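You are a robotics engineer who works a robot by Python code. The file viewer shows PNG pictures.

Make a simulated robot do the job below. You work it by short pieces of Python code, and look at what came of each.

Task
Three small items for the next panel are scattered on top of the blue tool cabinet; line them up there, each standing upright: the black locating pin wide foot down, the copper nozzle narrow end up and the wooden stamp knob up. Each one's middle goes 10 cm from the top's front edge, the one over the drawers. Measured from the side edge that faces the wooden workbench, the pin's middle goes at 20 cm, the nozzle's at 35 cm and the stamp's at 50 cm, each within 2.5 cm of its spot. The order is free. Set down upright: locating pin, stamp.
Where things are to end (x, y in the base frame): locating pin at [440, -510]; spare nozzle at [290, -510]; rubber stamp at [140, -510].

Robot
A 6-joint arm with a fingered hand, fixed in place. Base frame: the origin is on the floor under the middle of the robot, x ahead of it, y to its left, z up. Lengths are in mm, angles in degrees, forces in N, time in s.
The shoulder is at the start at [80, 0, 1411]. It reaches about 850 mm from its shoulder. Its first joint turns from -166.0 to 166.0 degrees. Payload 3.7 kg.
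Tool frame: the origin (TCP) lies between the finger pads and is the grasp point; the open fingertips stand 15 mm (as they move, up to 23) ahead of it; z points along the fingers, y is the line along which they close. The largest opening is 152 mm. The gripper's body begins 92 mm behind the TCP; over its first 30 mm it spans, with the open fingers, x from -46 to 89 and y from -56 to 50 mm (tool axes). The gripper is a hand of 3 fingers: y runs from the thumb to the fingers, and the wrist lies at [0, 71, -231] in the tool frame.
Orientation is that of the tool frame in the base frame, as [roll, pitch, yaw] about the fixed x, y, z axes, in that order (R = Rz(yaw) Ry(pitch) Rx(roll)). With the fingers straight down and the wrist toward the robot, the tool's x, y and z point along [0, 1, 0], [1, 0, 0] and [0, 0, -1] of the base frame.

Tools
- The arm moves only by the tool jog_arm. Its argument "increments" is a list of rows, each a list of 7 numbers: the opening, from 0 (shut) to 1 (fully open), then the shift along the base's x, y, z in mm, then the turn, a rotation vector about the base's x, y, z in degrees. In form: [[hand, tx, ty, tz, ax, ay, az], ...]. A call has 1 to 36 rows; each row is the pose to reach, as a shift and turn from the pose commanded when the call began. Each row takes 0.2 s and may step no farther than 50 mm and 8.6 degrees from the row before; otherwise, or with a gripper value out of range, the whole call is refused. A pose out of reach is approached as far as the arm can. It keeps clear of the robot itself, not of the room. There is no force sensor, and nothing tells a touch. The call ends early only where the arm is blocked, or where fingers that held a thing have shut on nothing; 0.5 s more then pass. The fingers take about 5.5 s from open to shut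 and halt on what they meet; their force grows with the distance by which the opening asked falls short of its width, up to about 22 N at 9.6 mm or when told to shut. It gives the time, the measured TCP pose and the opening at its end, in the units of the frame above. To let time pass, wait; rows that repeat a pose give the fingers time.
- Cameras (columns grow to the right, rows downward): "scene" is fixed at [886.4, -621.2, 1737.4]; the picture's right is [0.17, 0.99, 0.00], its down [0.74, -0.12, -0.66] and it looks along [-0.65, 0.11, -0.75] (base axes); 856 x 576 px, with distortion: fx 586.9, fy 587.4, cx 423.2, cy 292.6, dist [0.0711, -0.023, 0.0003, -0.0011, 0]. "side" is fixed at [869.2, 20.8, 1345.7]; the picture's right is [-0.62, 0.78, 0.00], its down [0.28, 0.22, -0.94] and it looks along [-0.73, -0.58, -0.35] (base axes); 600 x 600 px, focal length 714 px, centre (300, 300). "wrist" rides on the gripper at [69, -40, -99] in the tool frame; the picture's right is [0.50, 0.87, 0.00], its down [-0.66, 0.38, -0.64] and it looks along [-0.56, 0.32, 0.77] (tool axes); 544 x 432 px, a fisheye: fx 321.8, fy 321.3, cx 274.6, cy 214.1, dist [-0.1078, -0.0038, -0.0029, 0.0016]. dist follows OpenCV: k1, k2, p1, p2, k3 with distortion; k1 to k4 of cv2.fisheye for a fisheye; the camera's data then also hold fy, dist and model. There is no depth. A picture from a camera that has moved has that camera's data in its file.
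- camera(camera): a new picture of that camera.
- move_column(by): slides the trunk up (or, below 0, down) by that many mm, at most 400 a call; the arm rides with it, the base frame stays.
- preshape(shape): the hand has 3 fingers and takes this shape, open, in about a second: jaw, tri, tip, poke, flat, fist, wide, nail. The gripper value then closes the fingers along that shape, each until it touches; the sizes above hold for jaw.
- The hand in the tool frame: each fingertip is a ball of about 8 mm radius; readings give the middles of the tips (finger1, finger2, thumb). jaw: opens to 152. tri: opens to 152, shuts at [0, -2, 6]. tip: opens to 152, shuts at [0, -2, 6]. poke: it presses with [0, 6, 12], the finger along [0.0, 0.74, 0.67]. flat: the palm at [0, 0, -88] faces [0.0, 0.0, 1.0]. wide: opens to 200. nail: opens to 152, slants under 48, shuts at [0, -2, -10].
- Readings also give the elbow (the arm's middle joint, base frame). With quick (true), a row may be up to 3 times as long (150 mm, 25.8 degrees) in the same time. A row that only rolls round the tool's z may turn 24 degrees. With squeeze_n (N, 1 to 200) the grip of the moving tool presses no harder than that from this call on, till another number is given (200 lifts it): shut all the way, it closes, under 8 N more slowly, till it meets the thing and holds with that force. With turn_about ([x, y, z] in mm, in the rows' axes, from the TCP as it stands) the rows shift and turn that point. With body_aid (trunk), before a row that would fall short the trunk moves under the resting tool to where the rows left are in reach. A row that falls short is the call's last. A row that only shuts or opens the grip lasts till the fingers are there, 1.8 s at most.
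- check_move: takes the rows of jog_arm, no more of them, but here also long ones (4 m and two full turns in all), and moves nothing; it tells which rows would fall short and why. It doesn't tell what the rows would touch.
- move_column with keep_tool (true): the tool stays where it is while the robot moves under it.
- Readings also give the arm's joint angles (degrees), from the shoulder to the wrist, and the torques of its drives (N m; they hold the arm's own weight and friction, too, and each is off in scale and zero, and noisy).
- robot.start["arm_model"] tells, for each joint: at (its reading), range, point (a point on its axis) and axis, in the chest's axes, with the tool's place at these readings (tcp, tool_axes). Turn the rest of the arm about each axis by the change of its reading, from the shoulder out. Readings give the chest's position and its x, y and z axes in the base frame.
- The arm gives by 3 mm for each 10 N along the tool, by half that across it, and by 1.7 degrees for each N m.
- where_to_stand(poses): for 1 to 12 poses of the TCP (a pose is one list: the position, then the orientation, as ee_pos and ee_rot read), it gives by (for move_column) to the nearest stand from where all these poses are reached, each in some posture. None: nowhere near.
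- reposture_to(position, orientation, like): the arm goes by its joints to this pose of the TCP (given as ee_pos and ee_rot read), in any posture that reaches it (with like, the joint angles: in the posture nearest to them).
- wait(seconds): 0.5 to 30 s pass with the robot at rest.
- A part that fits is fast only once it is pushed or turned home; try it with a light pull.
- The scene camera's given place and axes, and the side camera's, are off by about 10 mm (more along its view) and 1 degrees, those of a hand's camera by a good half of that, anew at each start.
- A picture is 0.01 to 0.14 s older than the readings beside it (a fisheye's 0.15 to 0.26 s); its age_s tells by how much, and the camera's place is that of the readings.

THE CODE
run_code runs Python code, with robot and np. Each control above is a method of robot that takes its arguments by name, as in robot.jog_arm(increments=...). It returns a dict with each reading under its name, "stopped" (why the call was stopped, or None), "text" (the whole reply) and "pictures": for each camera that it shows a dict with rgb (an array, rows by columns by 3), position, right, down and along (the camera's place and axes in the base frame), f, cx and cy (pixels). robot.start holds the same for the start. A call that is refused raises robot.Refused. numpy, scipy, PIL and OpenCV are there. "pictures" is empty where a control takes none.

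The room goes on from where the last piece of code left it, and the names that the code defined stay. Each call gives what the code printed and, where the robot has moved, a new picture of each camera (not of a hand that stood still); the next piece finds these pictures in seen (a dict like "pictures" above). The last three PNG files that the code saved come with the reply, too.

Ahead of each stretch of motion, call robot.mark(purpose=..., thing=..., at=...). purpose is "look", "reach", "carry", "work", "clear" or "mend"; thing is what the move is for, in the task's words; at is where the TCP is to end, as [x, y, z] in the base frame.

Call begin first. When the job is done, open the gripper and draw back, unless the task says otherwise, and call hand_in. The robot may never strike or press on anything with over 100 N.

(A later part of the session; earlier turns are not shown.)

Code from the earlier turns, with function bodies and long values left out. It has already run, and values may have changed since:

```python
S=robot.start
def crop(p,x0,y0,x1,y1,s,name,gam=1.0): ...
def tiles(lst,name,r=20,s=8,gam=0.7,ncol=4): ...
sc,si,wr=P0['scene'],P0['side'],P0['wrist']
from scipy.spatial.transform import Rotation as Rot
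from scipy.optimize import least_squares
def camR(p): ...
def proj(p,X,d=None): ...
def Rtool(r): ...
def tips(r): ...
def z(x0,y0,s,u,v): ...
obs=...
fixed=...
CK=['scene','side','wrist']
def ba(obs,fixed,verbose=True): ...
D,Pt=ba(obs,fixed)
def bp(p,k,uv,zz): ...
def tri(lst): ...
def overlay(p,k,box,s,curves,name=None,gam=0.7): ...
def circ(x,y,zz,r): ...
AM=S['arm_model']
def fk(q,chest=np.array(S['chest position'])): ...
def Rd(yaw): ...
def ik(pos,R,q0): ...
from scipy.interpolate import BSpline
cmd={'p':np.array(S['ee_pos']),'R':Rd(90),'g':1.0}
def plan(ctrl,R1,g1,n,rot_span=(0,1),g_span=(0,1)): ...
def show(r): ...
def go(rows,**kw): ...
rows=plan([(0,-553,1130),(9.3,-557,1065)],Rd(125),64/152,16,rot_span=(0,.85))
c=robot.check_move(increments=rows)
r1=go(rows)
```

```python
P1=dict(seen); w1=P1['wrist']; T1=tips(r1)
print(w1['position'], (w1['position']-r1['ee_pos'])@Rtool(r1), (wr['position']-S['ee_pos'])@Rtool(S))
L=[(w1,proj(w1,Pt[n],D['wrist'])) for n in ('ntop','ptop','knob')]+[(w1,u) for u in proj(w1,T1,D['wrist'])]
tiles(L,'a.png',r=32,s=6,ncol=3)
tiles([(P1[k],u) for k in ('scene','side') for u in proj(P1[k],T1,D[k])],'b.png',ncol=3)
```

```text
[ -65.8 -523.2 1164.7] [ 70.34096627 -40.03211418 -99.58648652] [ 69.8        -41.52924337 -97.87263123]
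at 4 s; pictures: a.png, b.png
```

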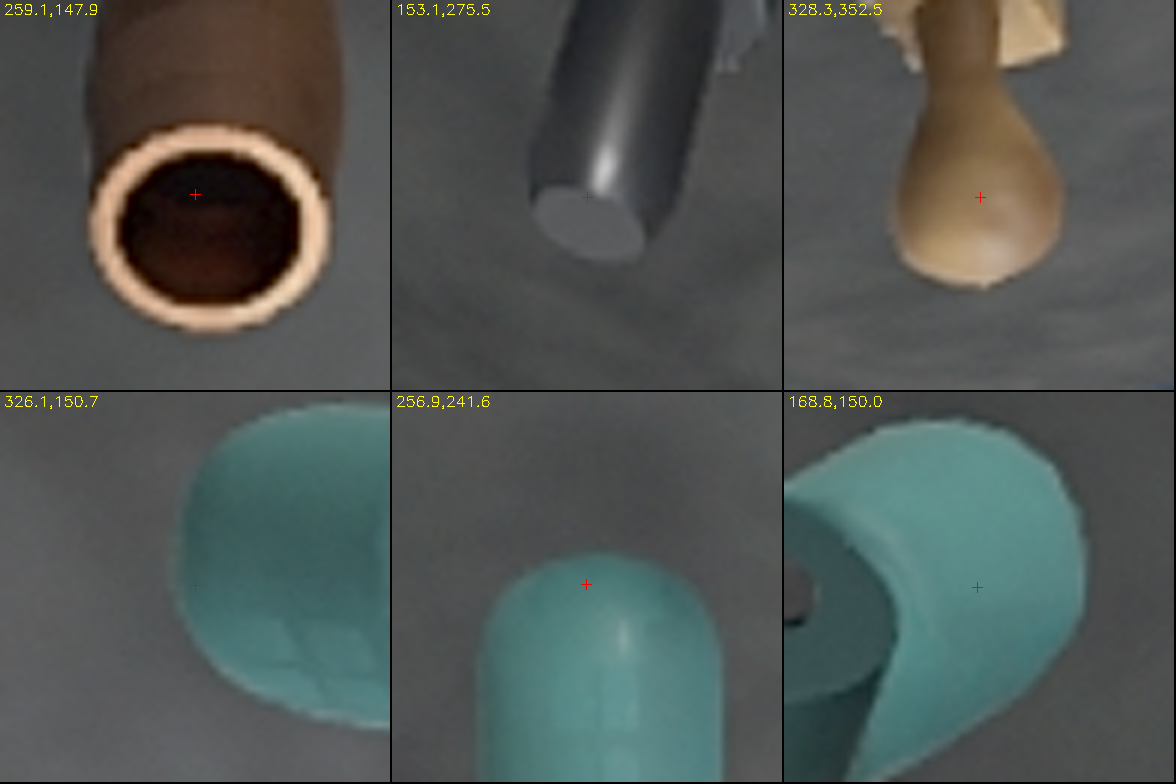

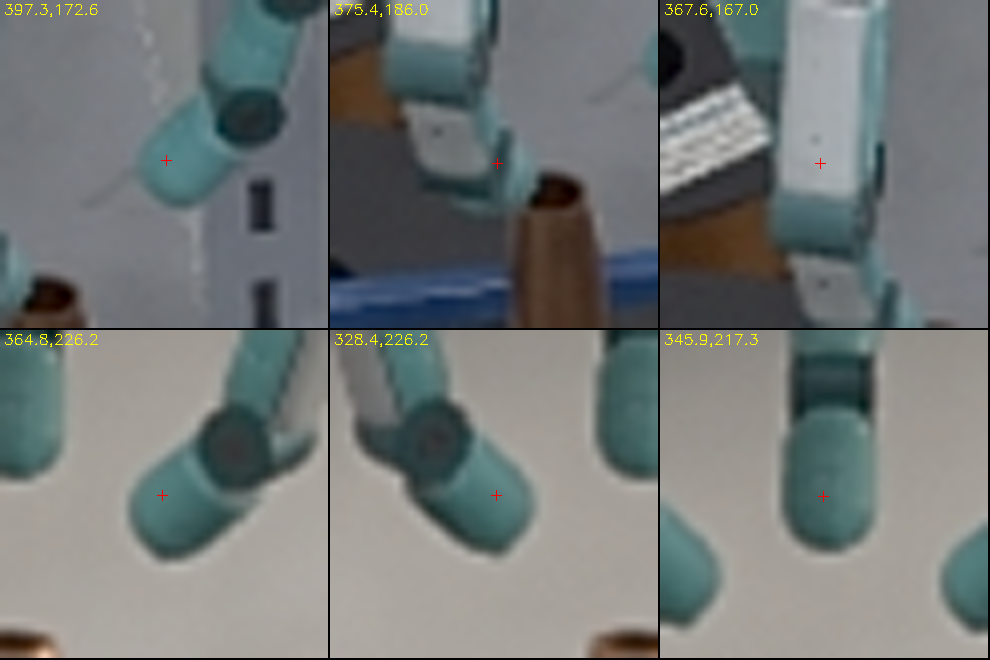

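```python
def tl(u,v,px,py,r=32,s=6): return (round(u)-r+(px+.5)/s-.5, round(v)-r+(py+.5)/s-.5)
obs+=[('ntop','wrist',w1,tl(259.1,147.9,210,228)),('ptop','wrist',w1,tl(153.1,275.5,588-392,223)),('knob','wrist',w1,tl(328.3,352.5,977-784,208))]
fixed+=[('scene',sc,T1[0],(399,173.3)),('side',si,T1[0],(366.3,228)),('side',si,T1[1],(327.3,227.5)),('side',si,T1[2],(346.6,218.3))]
def ba(obs,fixed,verbose=True):
    names=sorted({o[0] for o in obs}); wid=list({id(o[2]) for o in obs if o[1]=='wrist'}); o0=18+3*len(names)
    def un(x):
        return ({k:x[6*i:6*i+6] for i,k in enumerate(CK)},{n:x[18+3*i:21+3*i] for i,n in enumerate(names)},{w:x[o0+6*i:o0+6*i+6] for i,w in enumerate(wid)})
    def res(x):
        D,Pt,W=un(x); r=[]
        for n,k,p,uv in obs: r+=list((proj(p,Pt[n],D[k]+W.get(id(p),0))-uv)/(1.0 if n=='knob' else 0.5))
        for k,p,X,uv in fixed: r+=list((proj(p,X,D[k])-uv)/(7 if k=='wrist' else 1.3))
        for k in CK: r+=list(D[k]/((0.6 if k=='wrist' else 1)*np.array([8,8,13,.7,.7,.7])))
        for w in W: r+=list(W[w]/[.8,.8,.8,.15,.15,.15])
        r+=[(Pt['cBL'][2]-Pt['cFL'][2])/.7,(Pt['cFR'][2]-Pt['cFL'][2])/.7,(Pt['cFR'][1]-Pt['cFL'][1])/2,(Pt['cBL'][0]-Pt['cFL'][0])/2]
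        return np.array(r)
    s=least_squares(res,np.r_[np.zeros(18),np.concatenate([Pt.get(n,[200,-600,950.]) for n in names]),np.zeros(6*len(wid))])
    D,Q,W=un(s.x); sd=np.sqrt(np.diag(np.linalg.inv(s.jac.T@s.jac)))
    print('cost',s.cost)
    for k in D: print(k,D[k].round(2))
    for w in W: print(W[w].round(2))
    for i,n in enumerate(names): print(n,Q[n].round(1),sd[18+3*i:21+3*i].round(1))
    return D,Q
D,Pt=ba(obs,fixed); print(cmd)
```

```text
cost 11.78960877771993
scene [-8.54  1.03 10.98  0.12  0.14  0.11]
side [ 6.86  3.11 -2.33 -0.58  0.43  0.26]
wrist [ 6.02  4.71  8.52 -0.51  0.57  0.22]
[ 0.28  0.39 -0.18 -0.12  0.04  0.03]
[-0.24 -0.47  0.24  0.07  0.02 -0.  ]
cBL [ -31.  -860.5  970.1] [1.8 2.3 1.3]
cFL [ -31.  -418.5  970. ] [1.4 1.  1.3]
cFR [ 628.3 -418.3  970.1] [3.3 1.9 1.4]
hL [   6.7 -378.4  926.6] [2.2 1.3 1.8]
hR [ 587.4 -377.5  927.1] [3.2 1.9 1.8]
knob [ 259.1 -603.1 1022.9] [2.3 1.6 1.6]
ntop [  10.1 -557.1 1031.2] [1.3 1.  1.1]
ptop [  77.6 -686.7 1018.1] [1.5 1.5 1.2]
{'p': array([   9.3, -557. , 1065. ]), 'R': array([[-5.73576436e-01,  8.19152044e-01,  1.00317193e-16],
       [ 8.19152044e-01,  5.73576436e-01,  7.02428547e-17],
       [-1.47063043e-33,  1.22464680e-16, -1.00000000e+00]]), 'g': 0.42105263157894735}
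at 4 s; pictures: none, as the robot has not moved
```

```python
cmd['p']=np.array([7.7,-557.2,1065.3])
robot.mark(purpose='reach',thing='copper nozzle',at=[11,-556,1005])
rows=plan([(10.8,-556.5,1045),(10.8,-556.5,1005)],Rd(125),52/152,7,g_span=(.5,1))
rows+=[[0.0]+rows[-1][1:]]
r2=go(rows,squeeze_n=10)
```

```text
{'stopped': None, 'time_s': 7.3, 'ee_pos': [9.7, -556.1, 1004.5], 'ee_rot': [179.8, 0.2, 124.8], 'opening': 17.5, 'fingertips': [[13.3, 8.1, 6.2], [-14.9, 7.2, 5.9], [0.6, -17.2, 5.6]], 'joint angles': [91.4, 42.6, 0.0, 66.4, -31.2, -83.9, -129.8], 'joint torques': [-0.25, 15.51, 0.29, 5.6, -0.68, 0.44, -0.02], 'chest position': [-0.5, -0.1, 1409.9]}
at 7 s; pictures: scene, wrist, side
```

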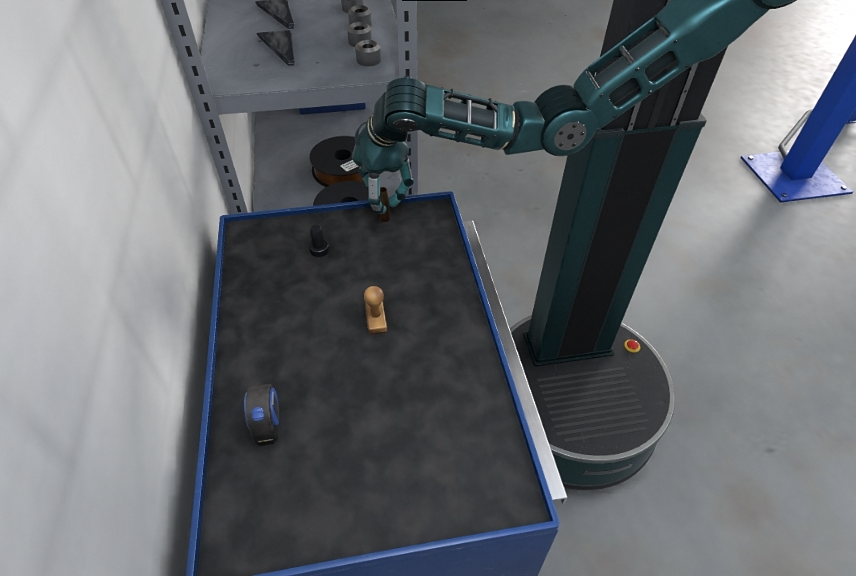

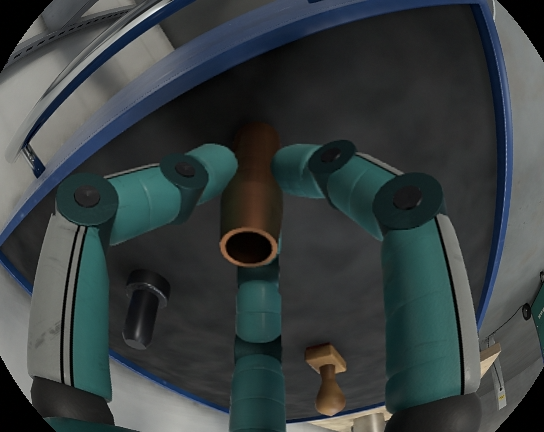

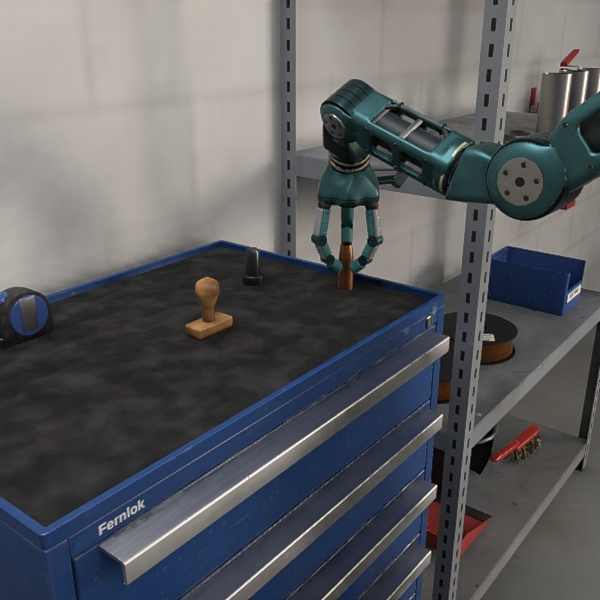

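```python
P2=dict(seen); w2=P2['wrist']
def noz(x,y,zb): return [circ(x,y,zb,11.5),circ(x,y,zb+46,11.5),circ(x,y,zb+70,9.5)]
overlay(P2['side'],'side',(300,200,400,310),8,noz(10.1,-557.1,961.2),'a.png')
overlay(w2,'wrist',(170,100,350,290),5,noz(10.1,-557.1,961.2),'b.png')
overlay(P2['scene'],'scene',(350,160,430,240),10,noz(10.1,-557.1,961.2),'c.png');
```

```text
at 7 s; pictures: a.png, b.png, c.png
```

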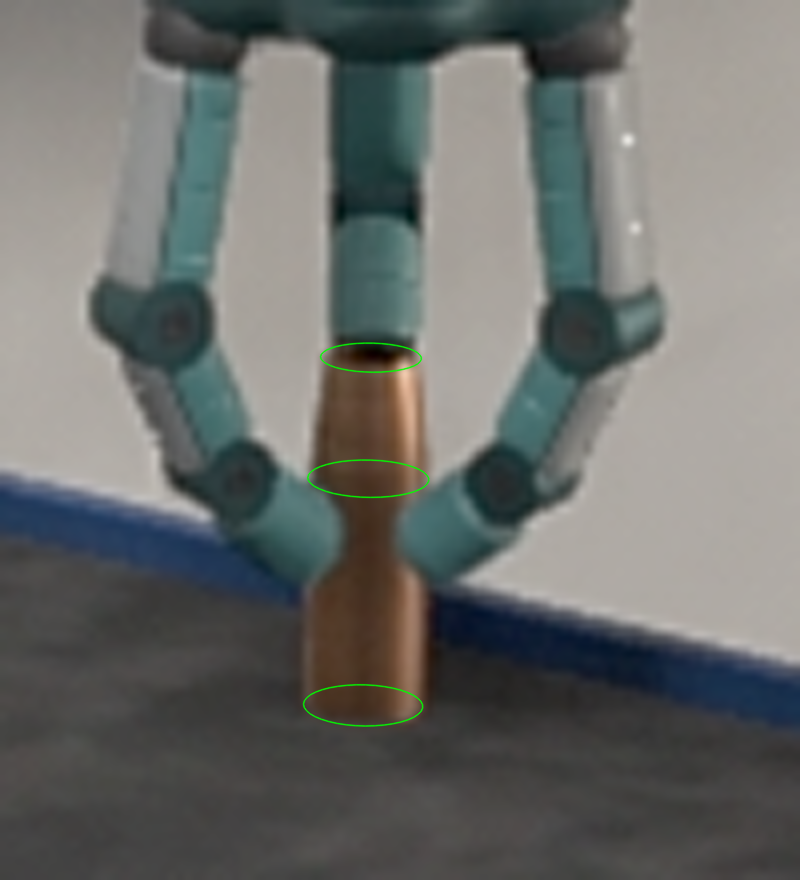

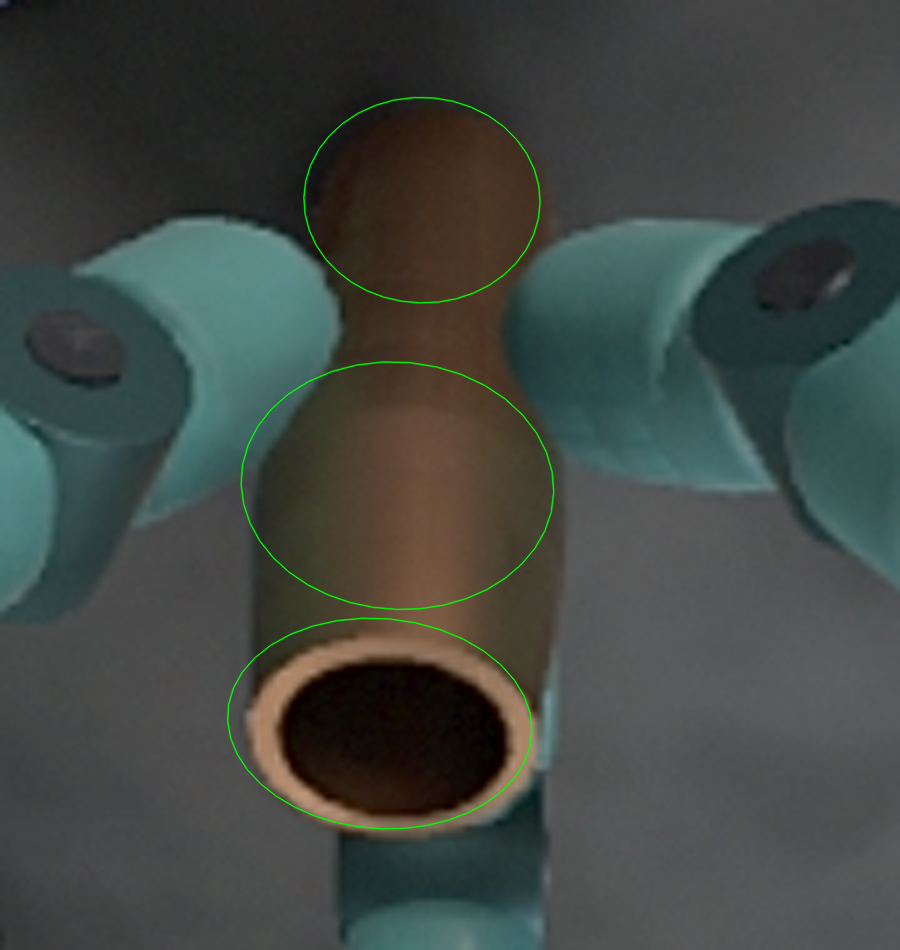

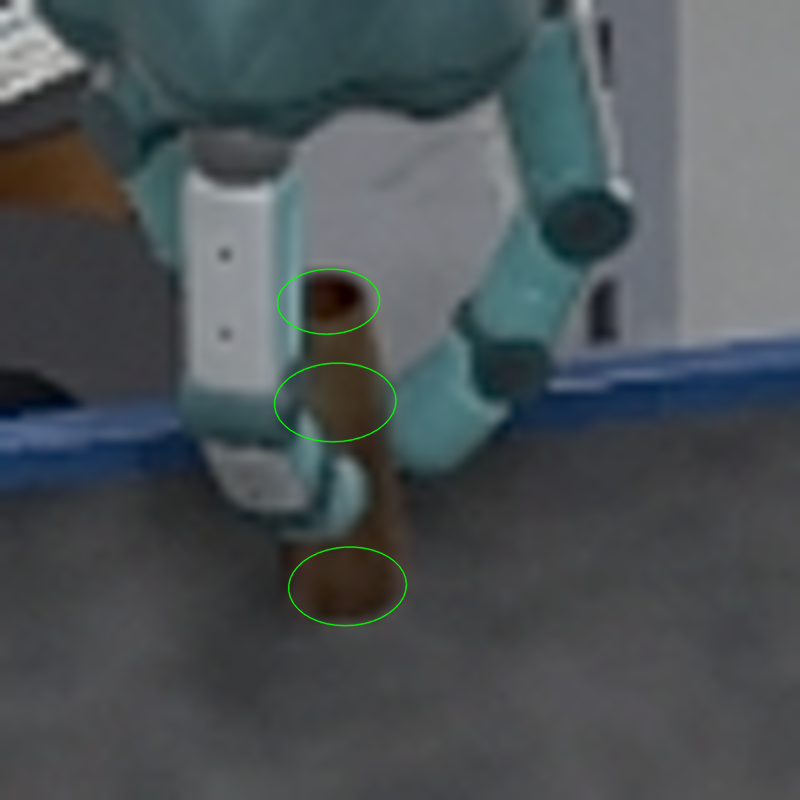

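```python
robot.mark(purpose='carry',thing='copper nozzle',at=[290,-510,1005])
rows=plan([(11,-556,1062),(150,-520,1075),(290.5,-509.5,1066),(290.5,-509.5,1015)],Rd(140),0,16,rot_span=(.15,.85))
r3=go(rows)
P3={k:robot.camera(camera=k)['pictures'][k] for k in CK}
def box(p,k,X,h): 
    u,v=proj(p,np.array(X,float),D[k]); H,W=p['rgb'].shape[:2]
    return (max(0,int(u-h)),max(0,int(v-h)),min(W,int(u+h)),min(H,int(v+h)))
cur=noz(290,-510,971.2)
overlay(P3['side'],'side',box(si,'side',(290,-510,1000),60),7,cur,'a.png')
overlay(P3['wrist'],'wrist',(170,100,350,290),5,cur,'b.png')
overlay(P3['scene'],'scene',box(sc,'scene',(290,-510,1000),45),9,cur,'c.png');
```

```text
{'stopped': None, 'time_s': 11.0, 'ee_pos': [290.2, -508.8, 1015.3], 'ee_rot': [179.7, 0.2, 140.0], 'opening': 17.8, 'fingertips': [[13.3, 8.1, 6.2], [-14.9, 7.2, 5.9], [0.6, -17.2, 5.6]], 'joint angles': [60.8, 44.4, 0.0, 65.3, -36.7, -92.6, -118.1], 'joint torques': [0.06, 16.54, 0.22, 5.55, -0.72, 0.38, -0.02], 'chest position': [-0.4, 0.1, 1409.9]}
at 11 s; pictures: scene, wrist, side, a.png, b.png, c.png
```

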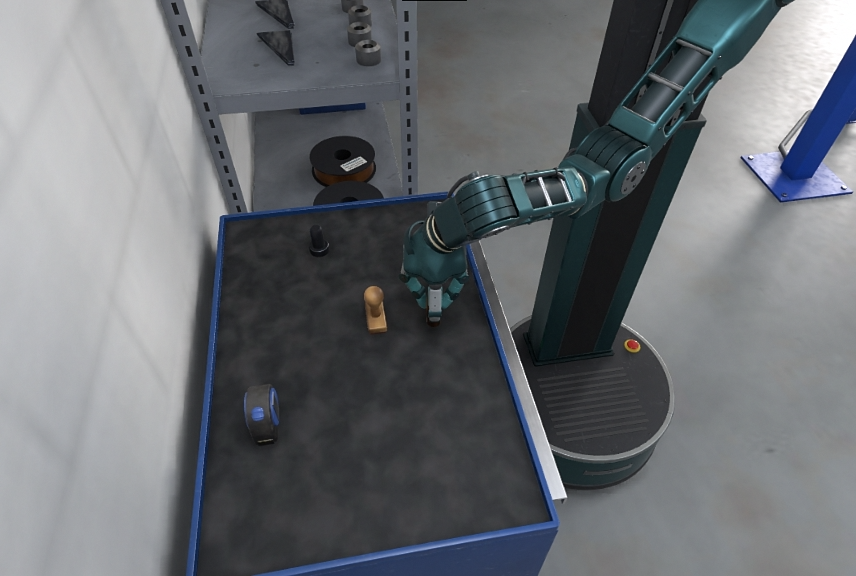

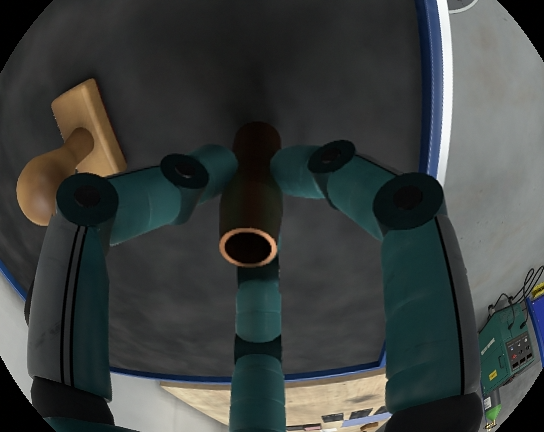

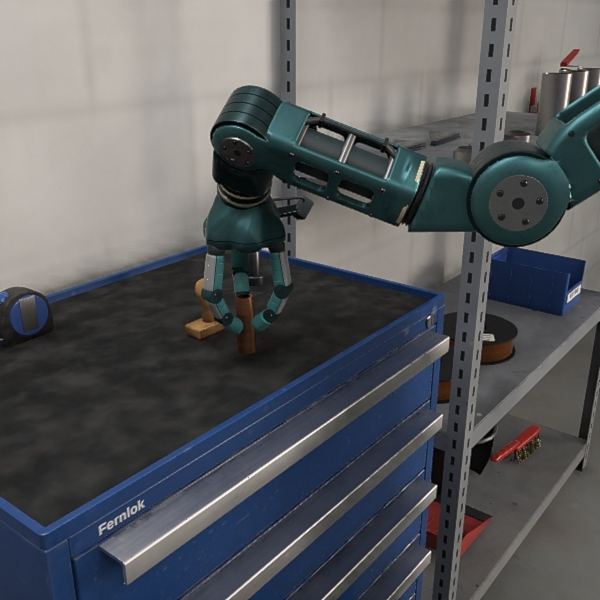

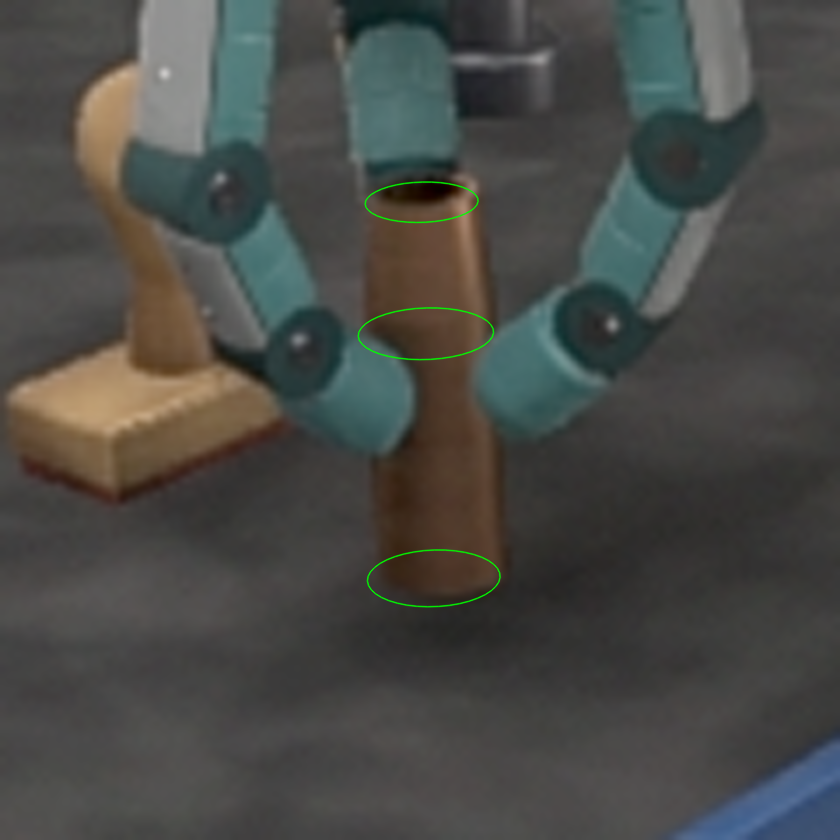

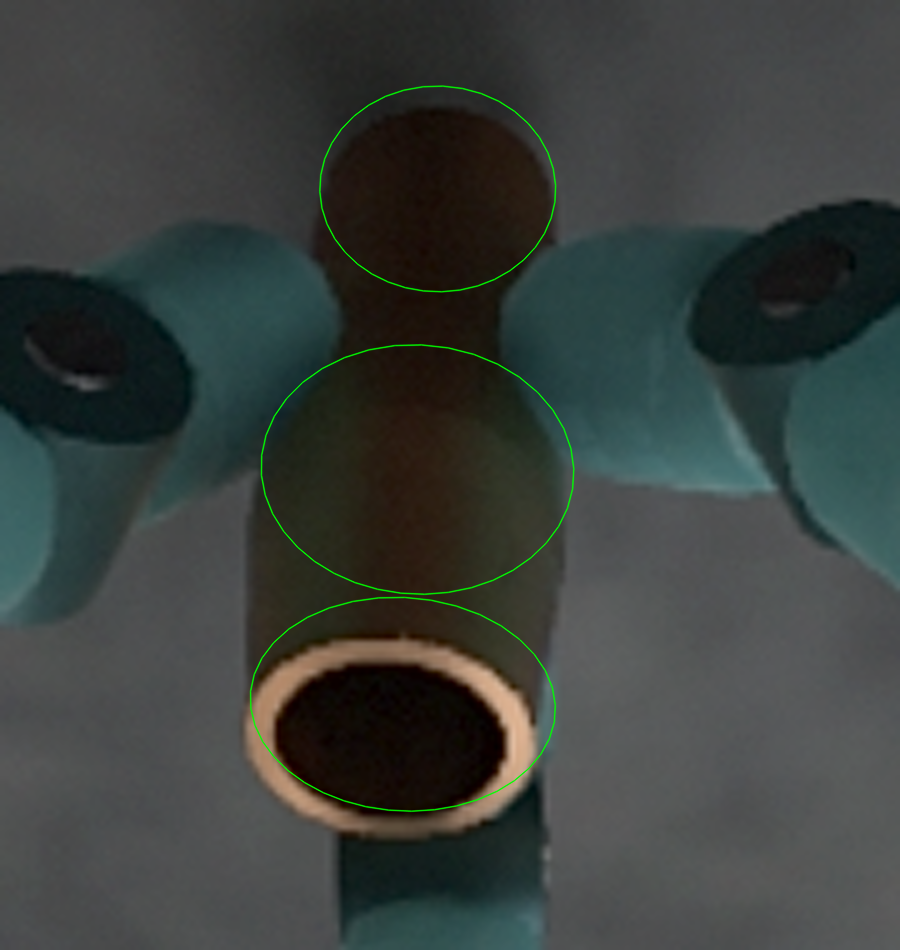

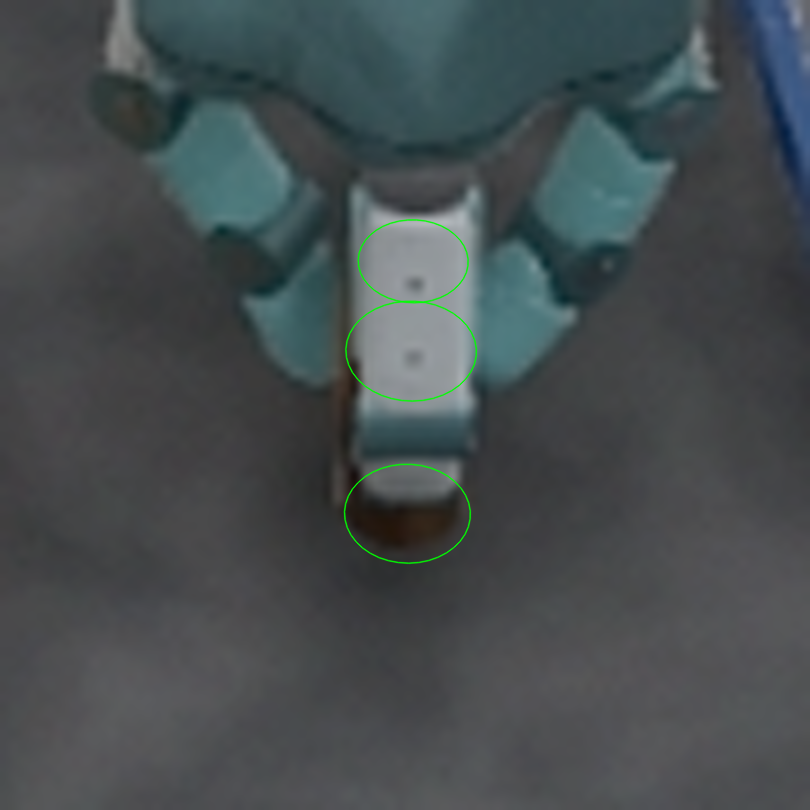

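```python
rows=plan([(290.5,-509.8,1004.2)],Rd(140),0,4)
r=go(rows)
robot.mark(purpose='clear',thing='copper nozzle',at=[290,-510,1062])
r4=go([[64/152,0,0,0,0,0,0]])
```

```text
{'stopped': None, 'time_s': 12.3, 'ee_pos': [291.2, -510.5, 1004.0], 'ee_rot': [179.7, 0.2, 140.0], 'opening': 18.1, 'fingertips': [[13.3, 8.1, 6.2], [-12.8, 8.2, 5.2], [0.6, -17.2, 5.6]], 'joint angles': [60.8, 44.3, 0.0, 63.0, -36.7, -90.7, -116.6], 'joint torques': [-0.27, 15.39, 0.21, 6.04, -0.76, 0.35, -0.06], 'chest position': [-0.4, 0.3, 1409.9]}
{'stopped': None, 'time_s': 13.8, 'ee_pos': [291.2, -510.5, 1004.0], 'ee_rot': [179.7, 0.2, 140.0], 'opening': 64.1, 'fingertips': [[34.7, 19.9, 5.7], [-35.6, 20.2, 5.2], [0.3, -40.0, 6.3]], 'joint angles': [60.8, 44.3, 0.0, 63.0, -36.7, -90.7, -116.6], 'joint torques': [0.01, 15.83, 0.45, 5.63, -0.75, 0.32, -0.05], 'chest position': [-0.4, 0.2, 1409.9]}
at 14 s; pictures: scene, wrist, side
```

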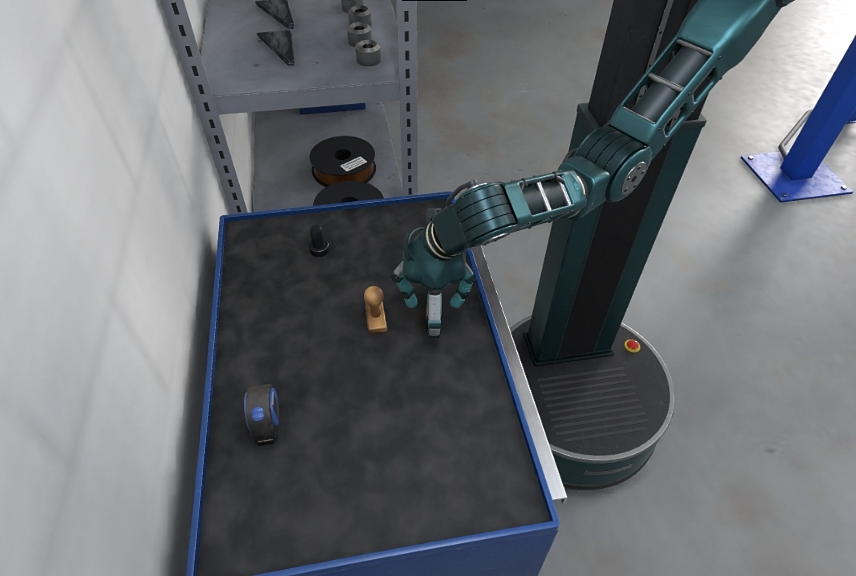

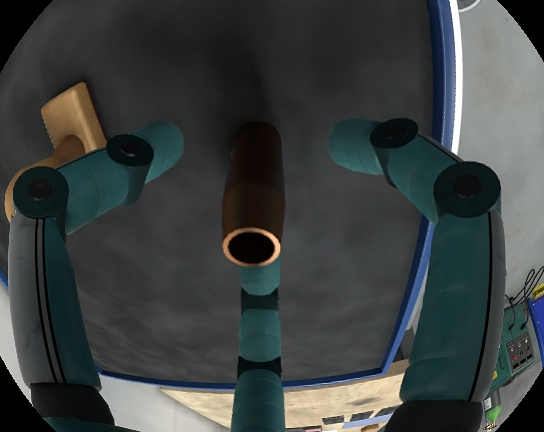

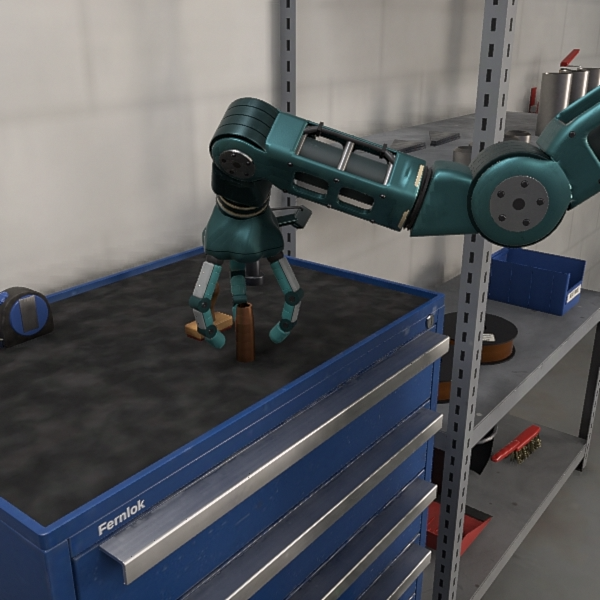

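```python
P4=dict(seen)
rows=plan([(290.5,-510,1050),(290,-512,1082),(260,-602,1088),(259.5,-602,1066)],Rd(165),64/152,12,rot_span=(.35,.95))
print(np.round([cmd['p']+r[1:4] for r in rows]))
c=robot.check_move(increments=rows); print(c['text'])
if 'every row is in reach' in c['text']:
    robot.mark(purpose='reach',thing='wooden stamp',at=[259,-602,1025])
    r5=go(rows)
    P5={k:robot.camera(camera=k)['pictures'][k] for k in CK}; w5=P5['wrist']; w3=P3['wrist']
    L=[(w,proj(w,Pt[n],D['wrist'])) for w,n in ((w5,'knob'),(w2,'knob'),(w2,'ptop'))]
    tiles(L,'a.png',r=48,s=4,ncol=3)
```

```text
[[ 290. -510. 1008.]
 [ 290. -510. 1017.]
 [ 290. -510. 1031.]
 [ 290. -510. 1049.]
 [ 290. -512. 1070.]
 [ 284. -529. 1081.]
 [ 278. -549. 1084.]
 [ 271. -568. 1085.]
 [ 266. -585. 1084.]
 [ 261. -597. 1078.]
 [ 260. -602. 1069.]
 [ 260. -602. 1066.]]
every row is in reach
fingertips at the last pose, as now bent (base frame): [[232.0, -573.0, 1060.0], [299.0, -591.0, 1060.0], [250.0, -640.0, 1060.0]]
{'stopped': None, 'time_s': 16.5, 'ee_pos': [259.8, -601.2, 1067.2], 'ee_rot': [179.8, -0.2, 165.0], 'opening': 63.8, 'fingertips': [[34.7, 19.9, 5.7], [-35.6, 20.2, 5.2], [0.3, -40.0, 6.3]], 'joint angles': [69.5, 58.1, 0.0, 47.7, -23.0, -73.1, -144.4], 'joint torques': [0.01, 17.53, 0.56, 6.19, -0.46, 0.44, -0.03], 'chest position': [-0.2, 0.4, 1409.9]}
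at 17 s; pictures: scene, wrist, side, a.png
```

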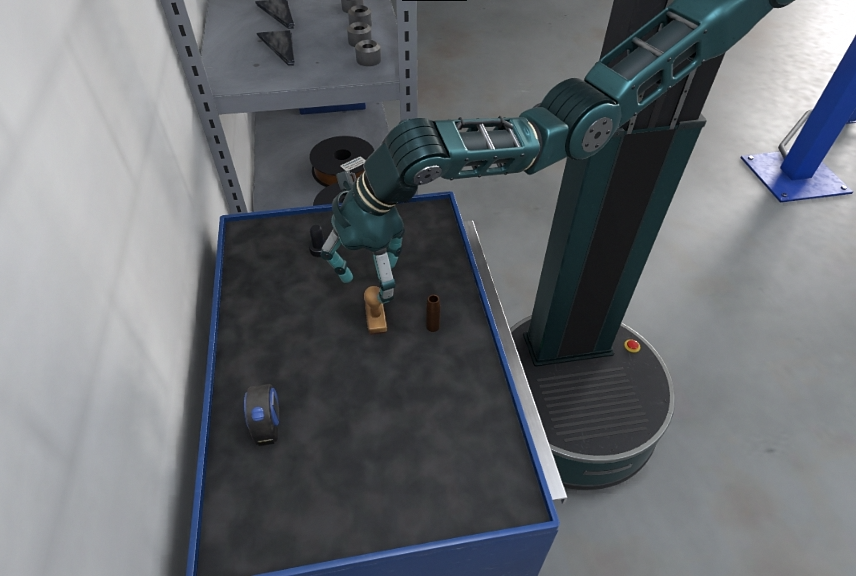

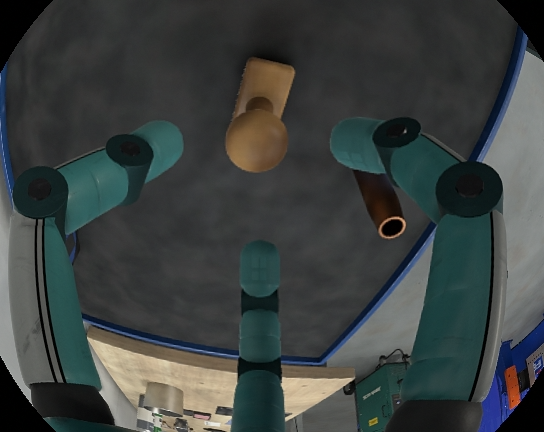

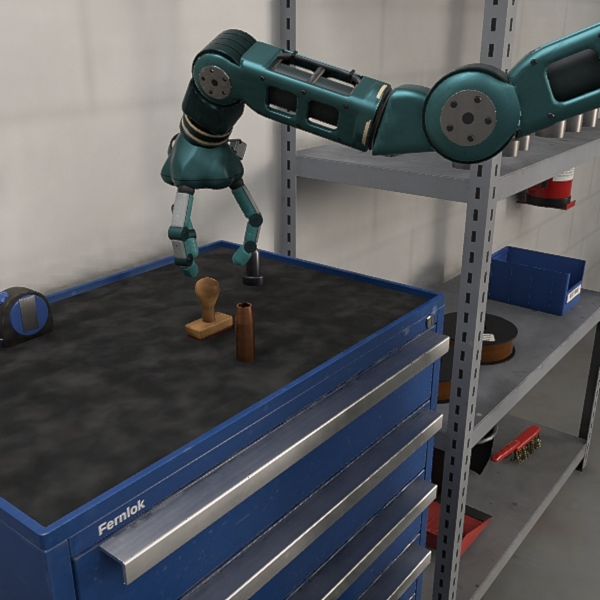

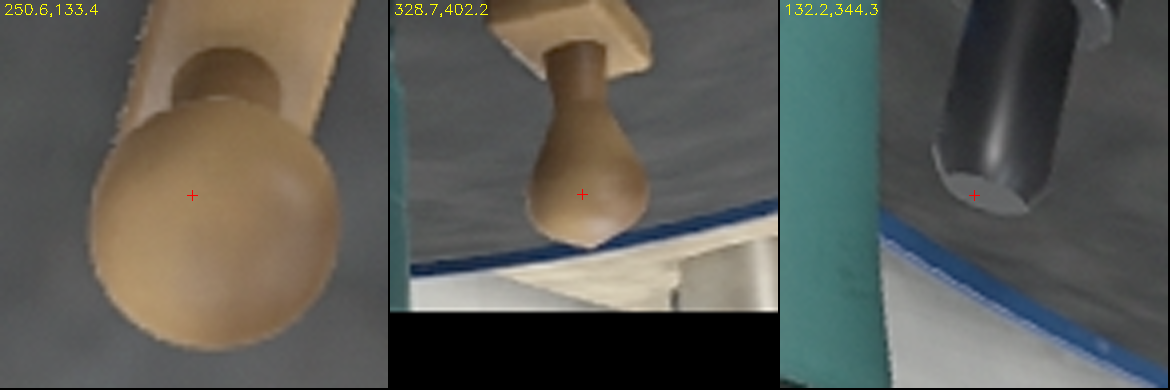

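```python
obs+=[('knob','wrist',w5,tl(250.6,133.4,215,224,48,4)),('knob','wrist',w2,tl(328.7,402.2,588-390,197,48,4)),('ptop','wrist',w2,tl(132.2,344.3,985-780,193,48,4)),
('ntop','wrist',w2,z(170,100,5,393,735)),
('n2','wrist',w5,(391.7,227.3)),('n2','wrist',P4['wrist'],(251,247)),('n2','scene',sc,(432.7,297.3)),('n2','side',si,(244.3,304.7))]
D,Pt=ba(obs,fixed)
print([(n,k,(proj(p,Pt[n],D[k])-uv).round(1).tolist()) for n,k,p,uv in obs if n in('knob','n2','ptop','ntop')])
tiles([(w5,(391.7,227.3)),(P4['wrist'],(251,247)),(P5['scene'],(432.7,297.3)),(P5['side'],(244.3,304.7))],'a.png',r=30,s=5)
print((w5['position']-r5['ee_pos'])@Rtool(r5))
```

```text
cost 18.25492138599529
scene [-4.91  6.61  7.62  0.34 -0.01  0.07]
side [ 6.4   3.17 -7.83 -0.62  0.44  0.2 ]
wrist [ 4.83  3.42  7.36 -0.58  0.69  0.1 ]
[ 0.27  0.56 -0.03 -0.12  0.03  0.07]
[ 0.16 -0.13 -0.42 -0.01 -0.05 -0.04]
[-0.36 -0.63  0.05  0.04 -0.02  0.  ]
[-0.54 -0.06 -0.16  0.01 -0.04 -0.02]
[ 0.35 -0.07  0.54  0.04  0.15 -0.02]
cBL [ -30.9 -861.7  969.3] [1.7 2.1 1.3]
cFL [ -31.8 -417.7  969.2] [1.2 0.9 1.2]
cFR [ 631.6 -417.1  969.5] [2.2 1.6 1.3]
hL [   6.3 -377.5  925.7] [2.1 1.2 1.7]
hR [ 590.4 -376.2  926.4] [2.2 1.7 1.7]
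knob [ 261.2 -601.7 1023.1] [1.2 1.2 1.4]
n2 [ 290.3 -510.6 1031.3] [1.1 1.1 1.2]
ntop [   9.7 -557.  1030.5] [1.1 1.  1.1]
ptop [  78.3 -687.  1017.3] [1.2 1.4 1.1]
[('ntop', 'scene', [0.1, 0.1]), ('ntop', 'side', [0.1, -0.1]), ('ntop', 'wrist', [0.4, 1.3]), ('ptop', 'scene', [-0.5, 0.2]), ('ptop', 'side', [0.3, 0.0]), ('ptop', 'wrist', [0.4, 1.2]), ('knob', 'scene', [0.3, -0.3]), ('knob', 'side', [0.5, -0.1]), ('ntop', 'wrist', [1.4, -0.0]), ('ptop', 'wrist', [1.8, -0.7]), ('knob', 'wrist', [1.6, -0.1]), ('knob', 'wrist', [-2.0, -0.3]), ('knob', 'wrist', [0.4, -0.5]), ('ptop', 'wrist', [-0.5, 0.5]), ('ntop', 'wrist', [0.2, -0.2]), ('n2', 'wrist', [-0.8, -0.1]), ('n2', 'wrist', [-1.3, -2.3]), ('n2', 'scene', [0.4, 0.3]), ('n2', 'side', [-0.3, -0.3])]
[ 69.51759276 -37.85555849 -99.8906952 ]
at 17 s; pictures: a.png
```

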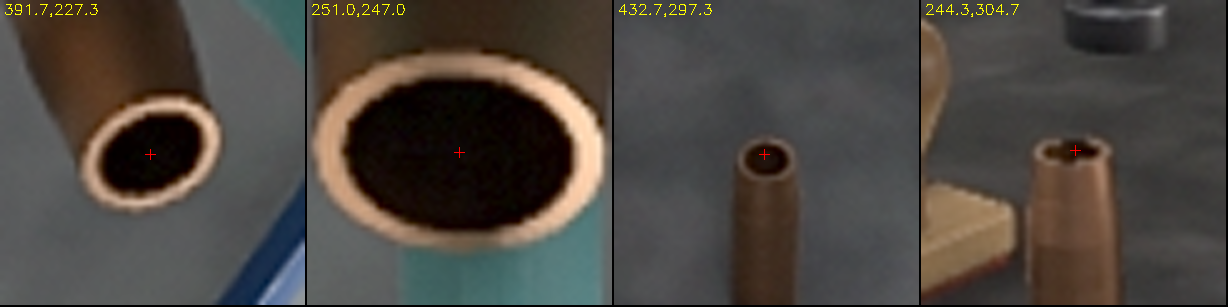

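```python
robot.mark(purpose='reach',thing='wooden stamp',at=[261,-601,1024])
rows=plan([(261,-601.3,1052),(261,-601.3,1024)],Rd(165),58/152,6,g_span=(.5,1))
rows+=[[0.0]+rows[-1][1:]]
r6=go(rows,squeeze_n=10)
P6={k:robot.camera(camera=k)['pictures'][k] for k in CK}
def stamp(x,y,zb,a=1.5):
    c,s=np.cos(np.radians(a)),np.sin(np.radians(a))
    q=np.array([[31,14.5],[31,-14.5],[-31,-14.5],[-31,14.5],[31,14.5]])@np.array([[c,s],[-s,c]])+[x,y]
    return [np.c_[q,np.full(5,zb)],np.c_[q,np.full(5,zb+16)],circ(x,y,zb+62.5,16)]
cur=stamp(261.2,-601.7,960.6)
overlay(P6['side'],'side',box(si,'side',(261,-602,1000),60),7,cur,'a.png')
overlay(P6['wrist'],'wrist',(170,60,350,260),5,cur,'b.png');
```

```text
{'stopped': None, 'time_s': 19.9, 'ee_pos': [263.7, -600.5, 1024.2], 'ee_rot': [179.8, -0.2, 164.9], 'opening': 25.3, 'fingertips': [[19.7, 10.8, 6.5], [-17.2, 10.3, 4.9], [-0.6, -19.0, 6.1]], 'joint angles': [69.2, 57.1, 0.0, 40.4, -24.4, -65.7, -140.4], 'joint torques': [0.0, 18.26, 0.44, 6.18, -0.48, 0.48, -0.08], 'chest position': [-0.4, 0.1, 1409.9]}
at 20 s; pictures: scene, wrist, side, a.png, b.png
```

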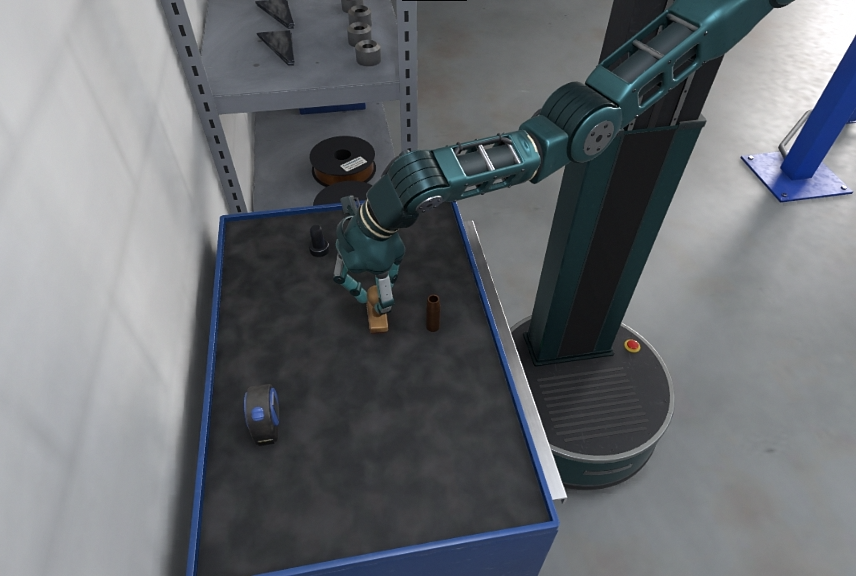

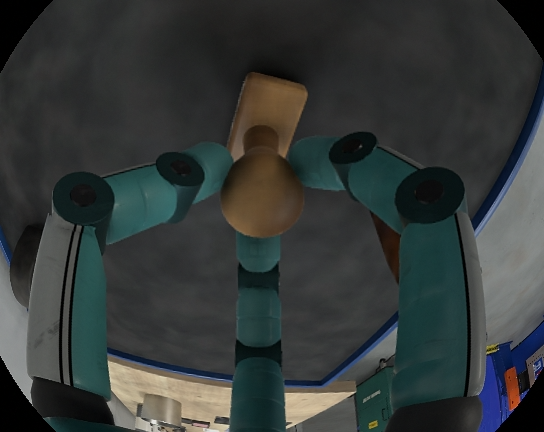

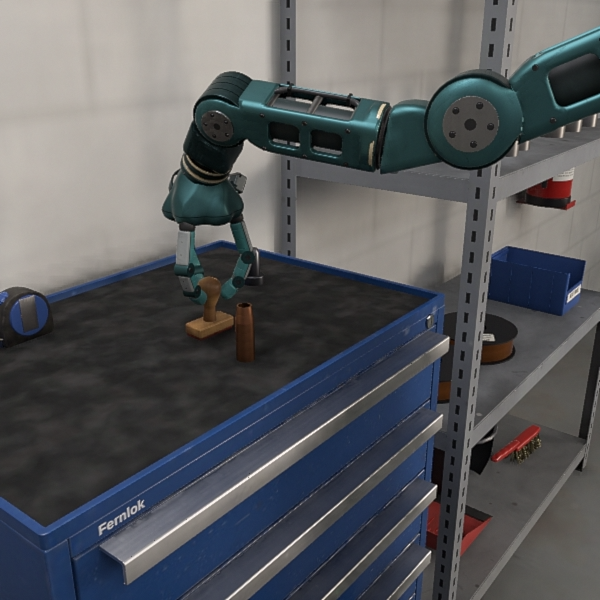

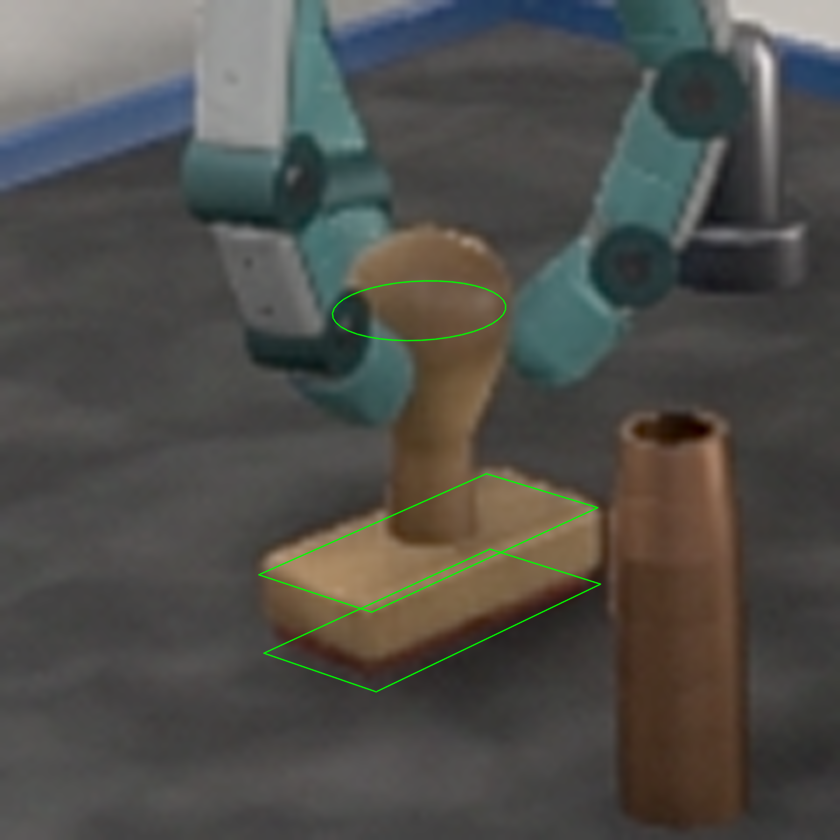

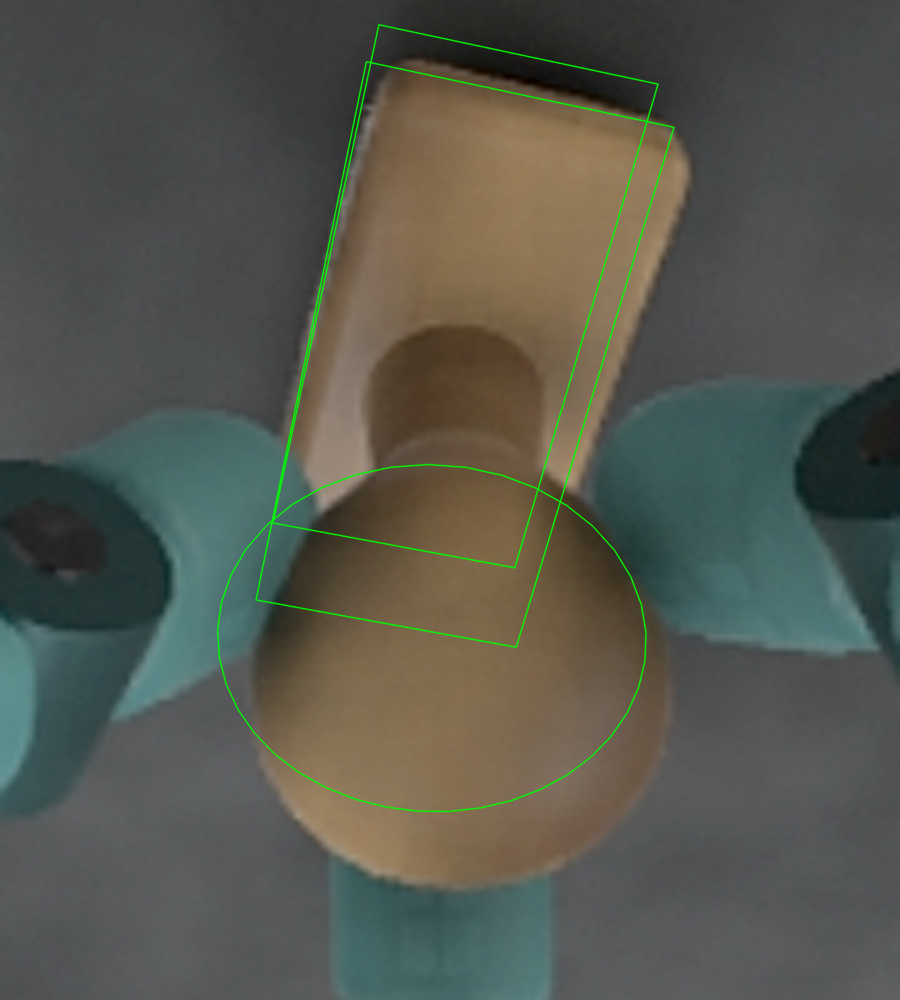

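```python
rows=plan([(261,-601,1062),(195,-562,1070),(139.5,-510.5,1064),(139.5,-510.5,1034)],Rd(165),0,12)
c=robot.check_move(increments=rows); print(c['text'])
if 'every row is in reach' in c['text']:
    robot.mark(purpose='carry',thing='wooden stamp',at=[140,-510,1024])
    r7=go(rows)
    P7={k:robot.camera(camera=k)['pictures'][k] for k in CK}
    cur=stamp(140,-510,970.6)
    overlay(P7['side'],'side',box(si,'side',(140,-510,1010),60),7,cur,'a.png')
    overlay(P7['wrist'],'wrist',(170,60,350,260),5,cur,'b.png')
    overlay(P7['scene'],'scene',box(sc,'scene',(140,-510,1000),45),9,cur,'c.png');
```

```text
every row is in reach
fingertips at the last pose, as now bent (base frame): [[124.0, -494.0, 1028.0], [159.0, -505.0, 1029.0], [135.0, -528.0, 1028.0]]
{'stopped': None, 'time_s': 22.8, 'ee_pos': [140.0, -510.6, 1033.4], 'ee_rot': [179.8, -0.2, 164.9], 'opening': 24.5, 'fingertips': [[19.7, 10.7, 5.7], [-17.4, 10.0, 6.3], [-0.6, -19.0, 6.1]], 'joint angles': [79.8, 32.9, 0.0, 92.1, -16.0, -88.1, -159.6], 'joint torques': [-0.29, 13.33, 0.33, 5.7, -0.31, 0.52, -0.03], 'chest position': [-0.4, 0.1, 1409.9]}
at 23 s; pictures: scene, wrist, side, a.png, b.png, c.png
```

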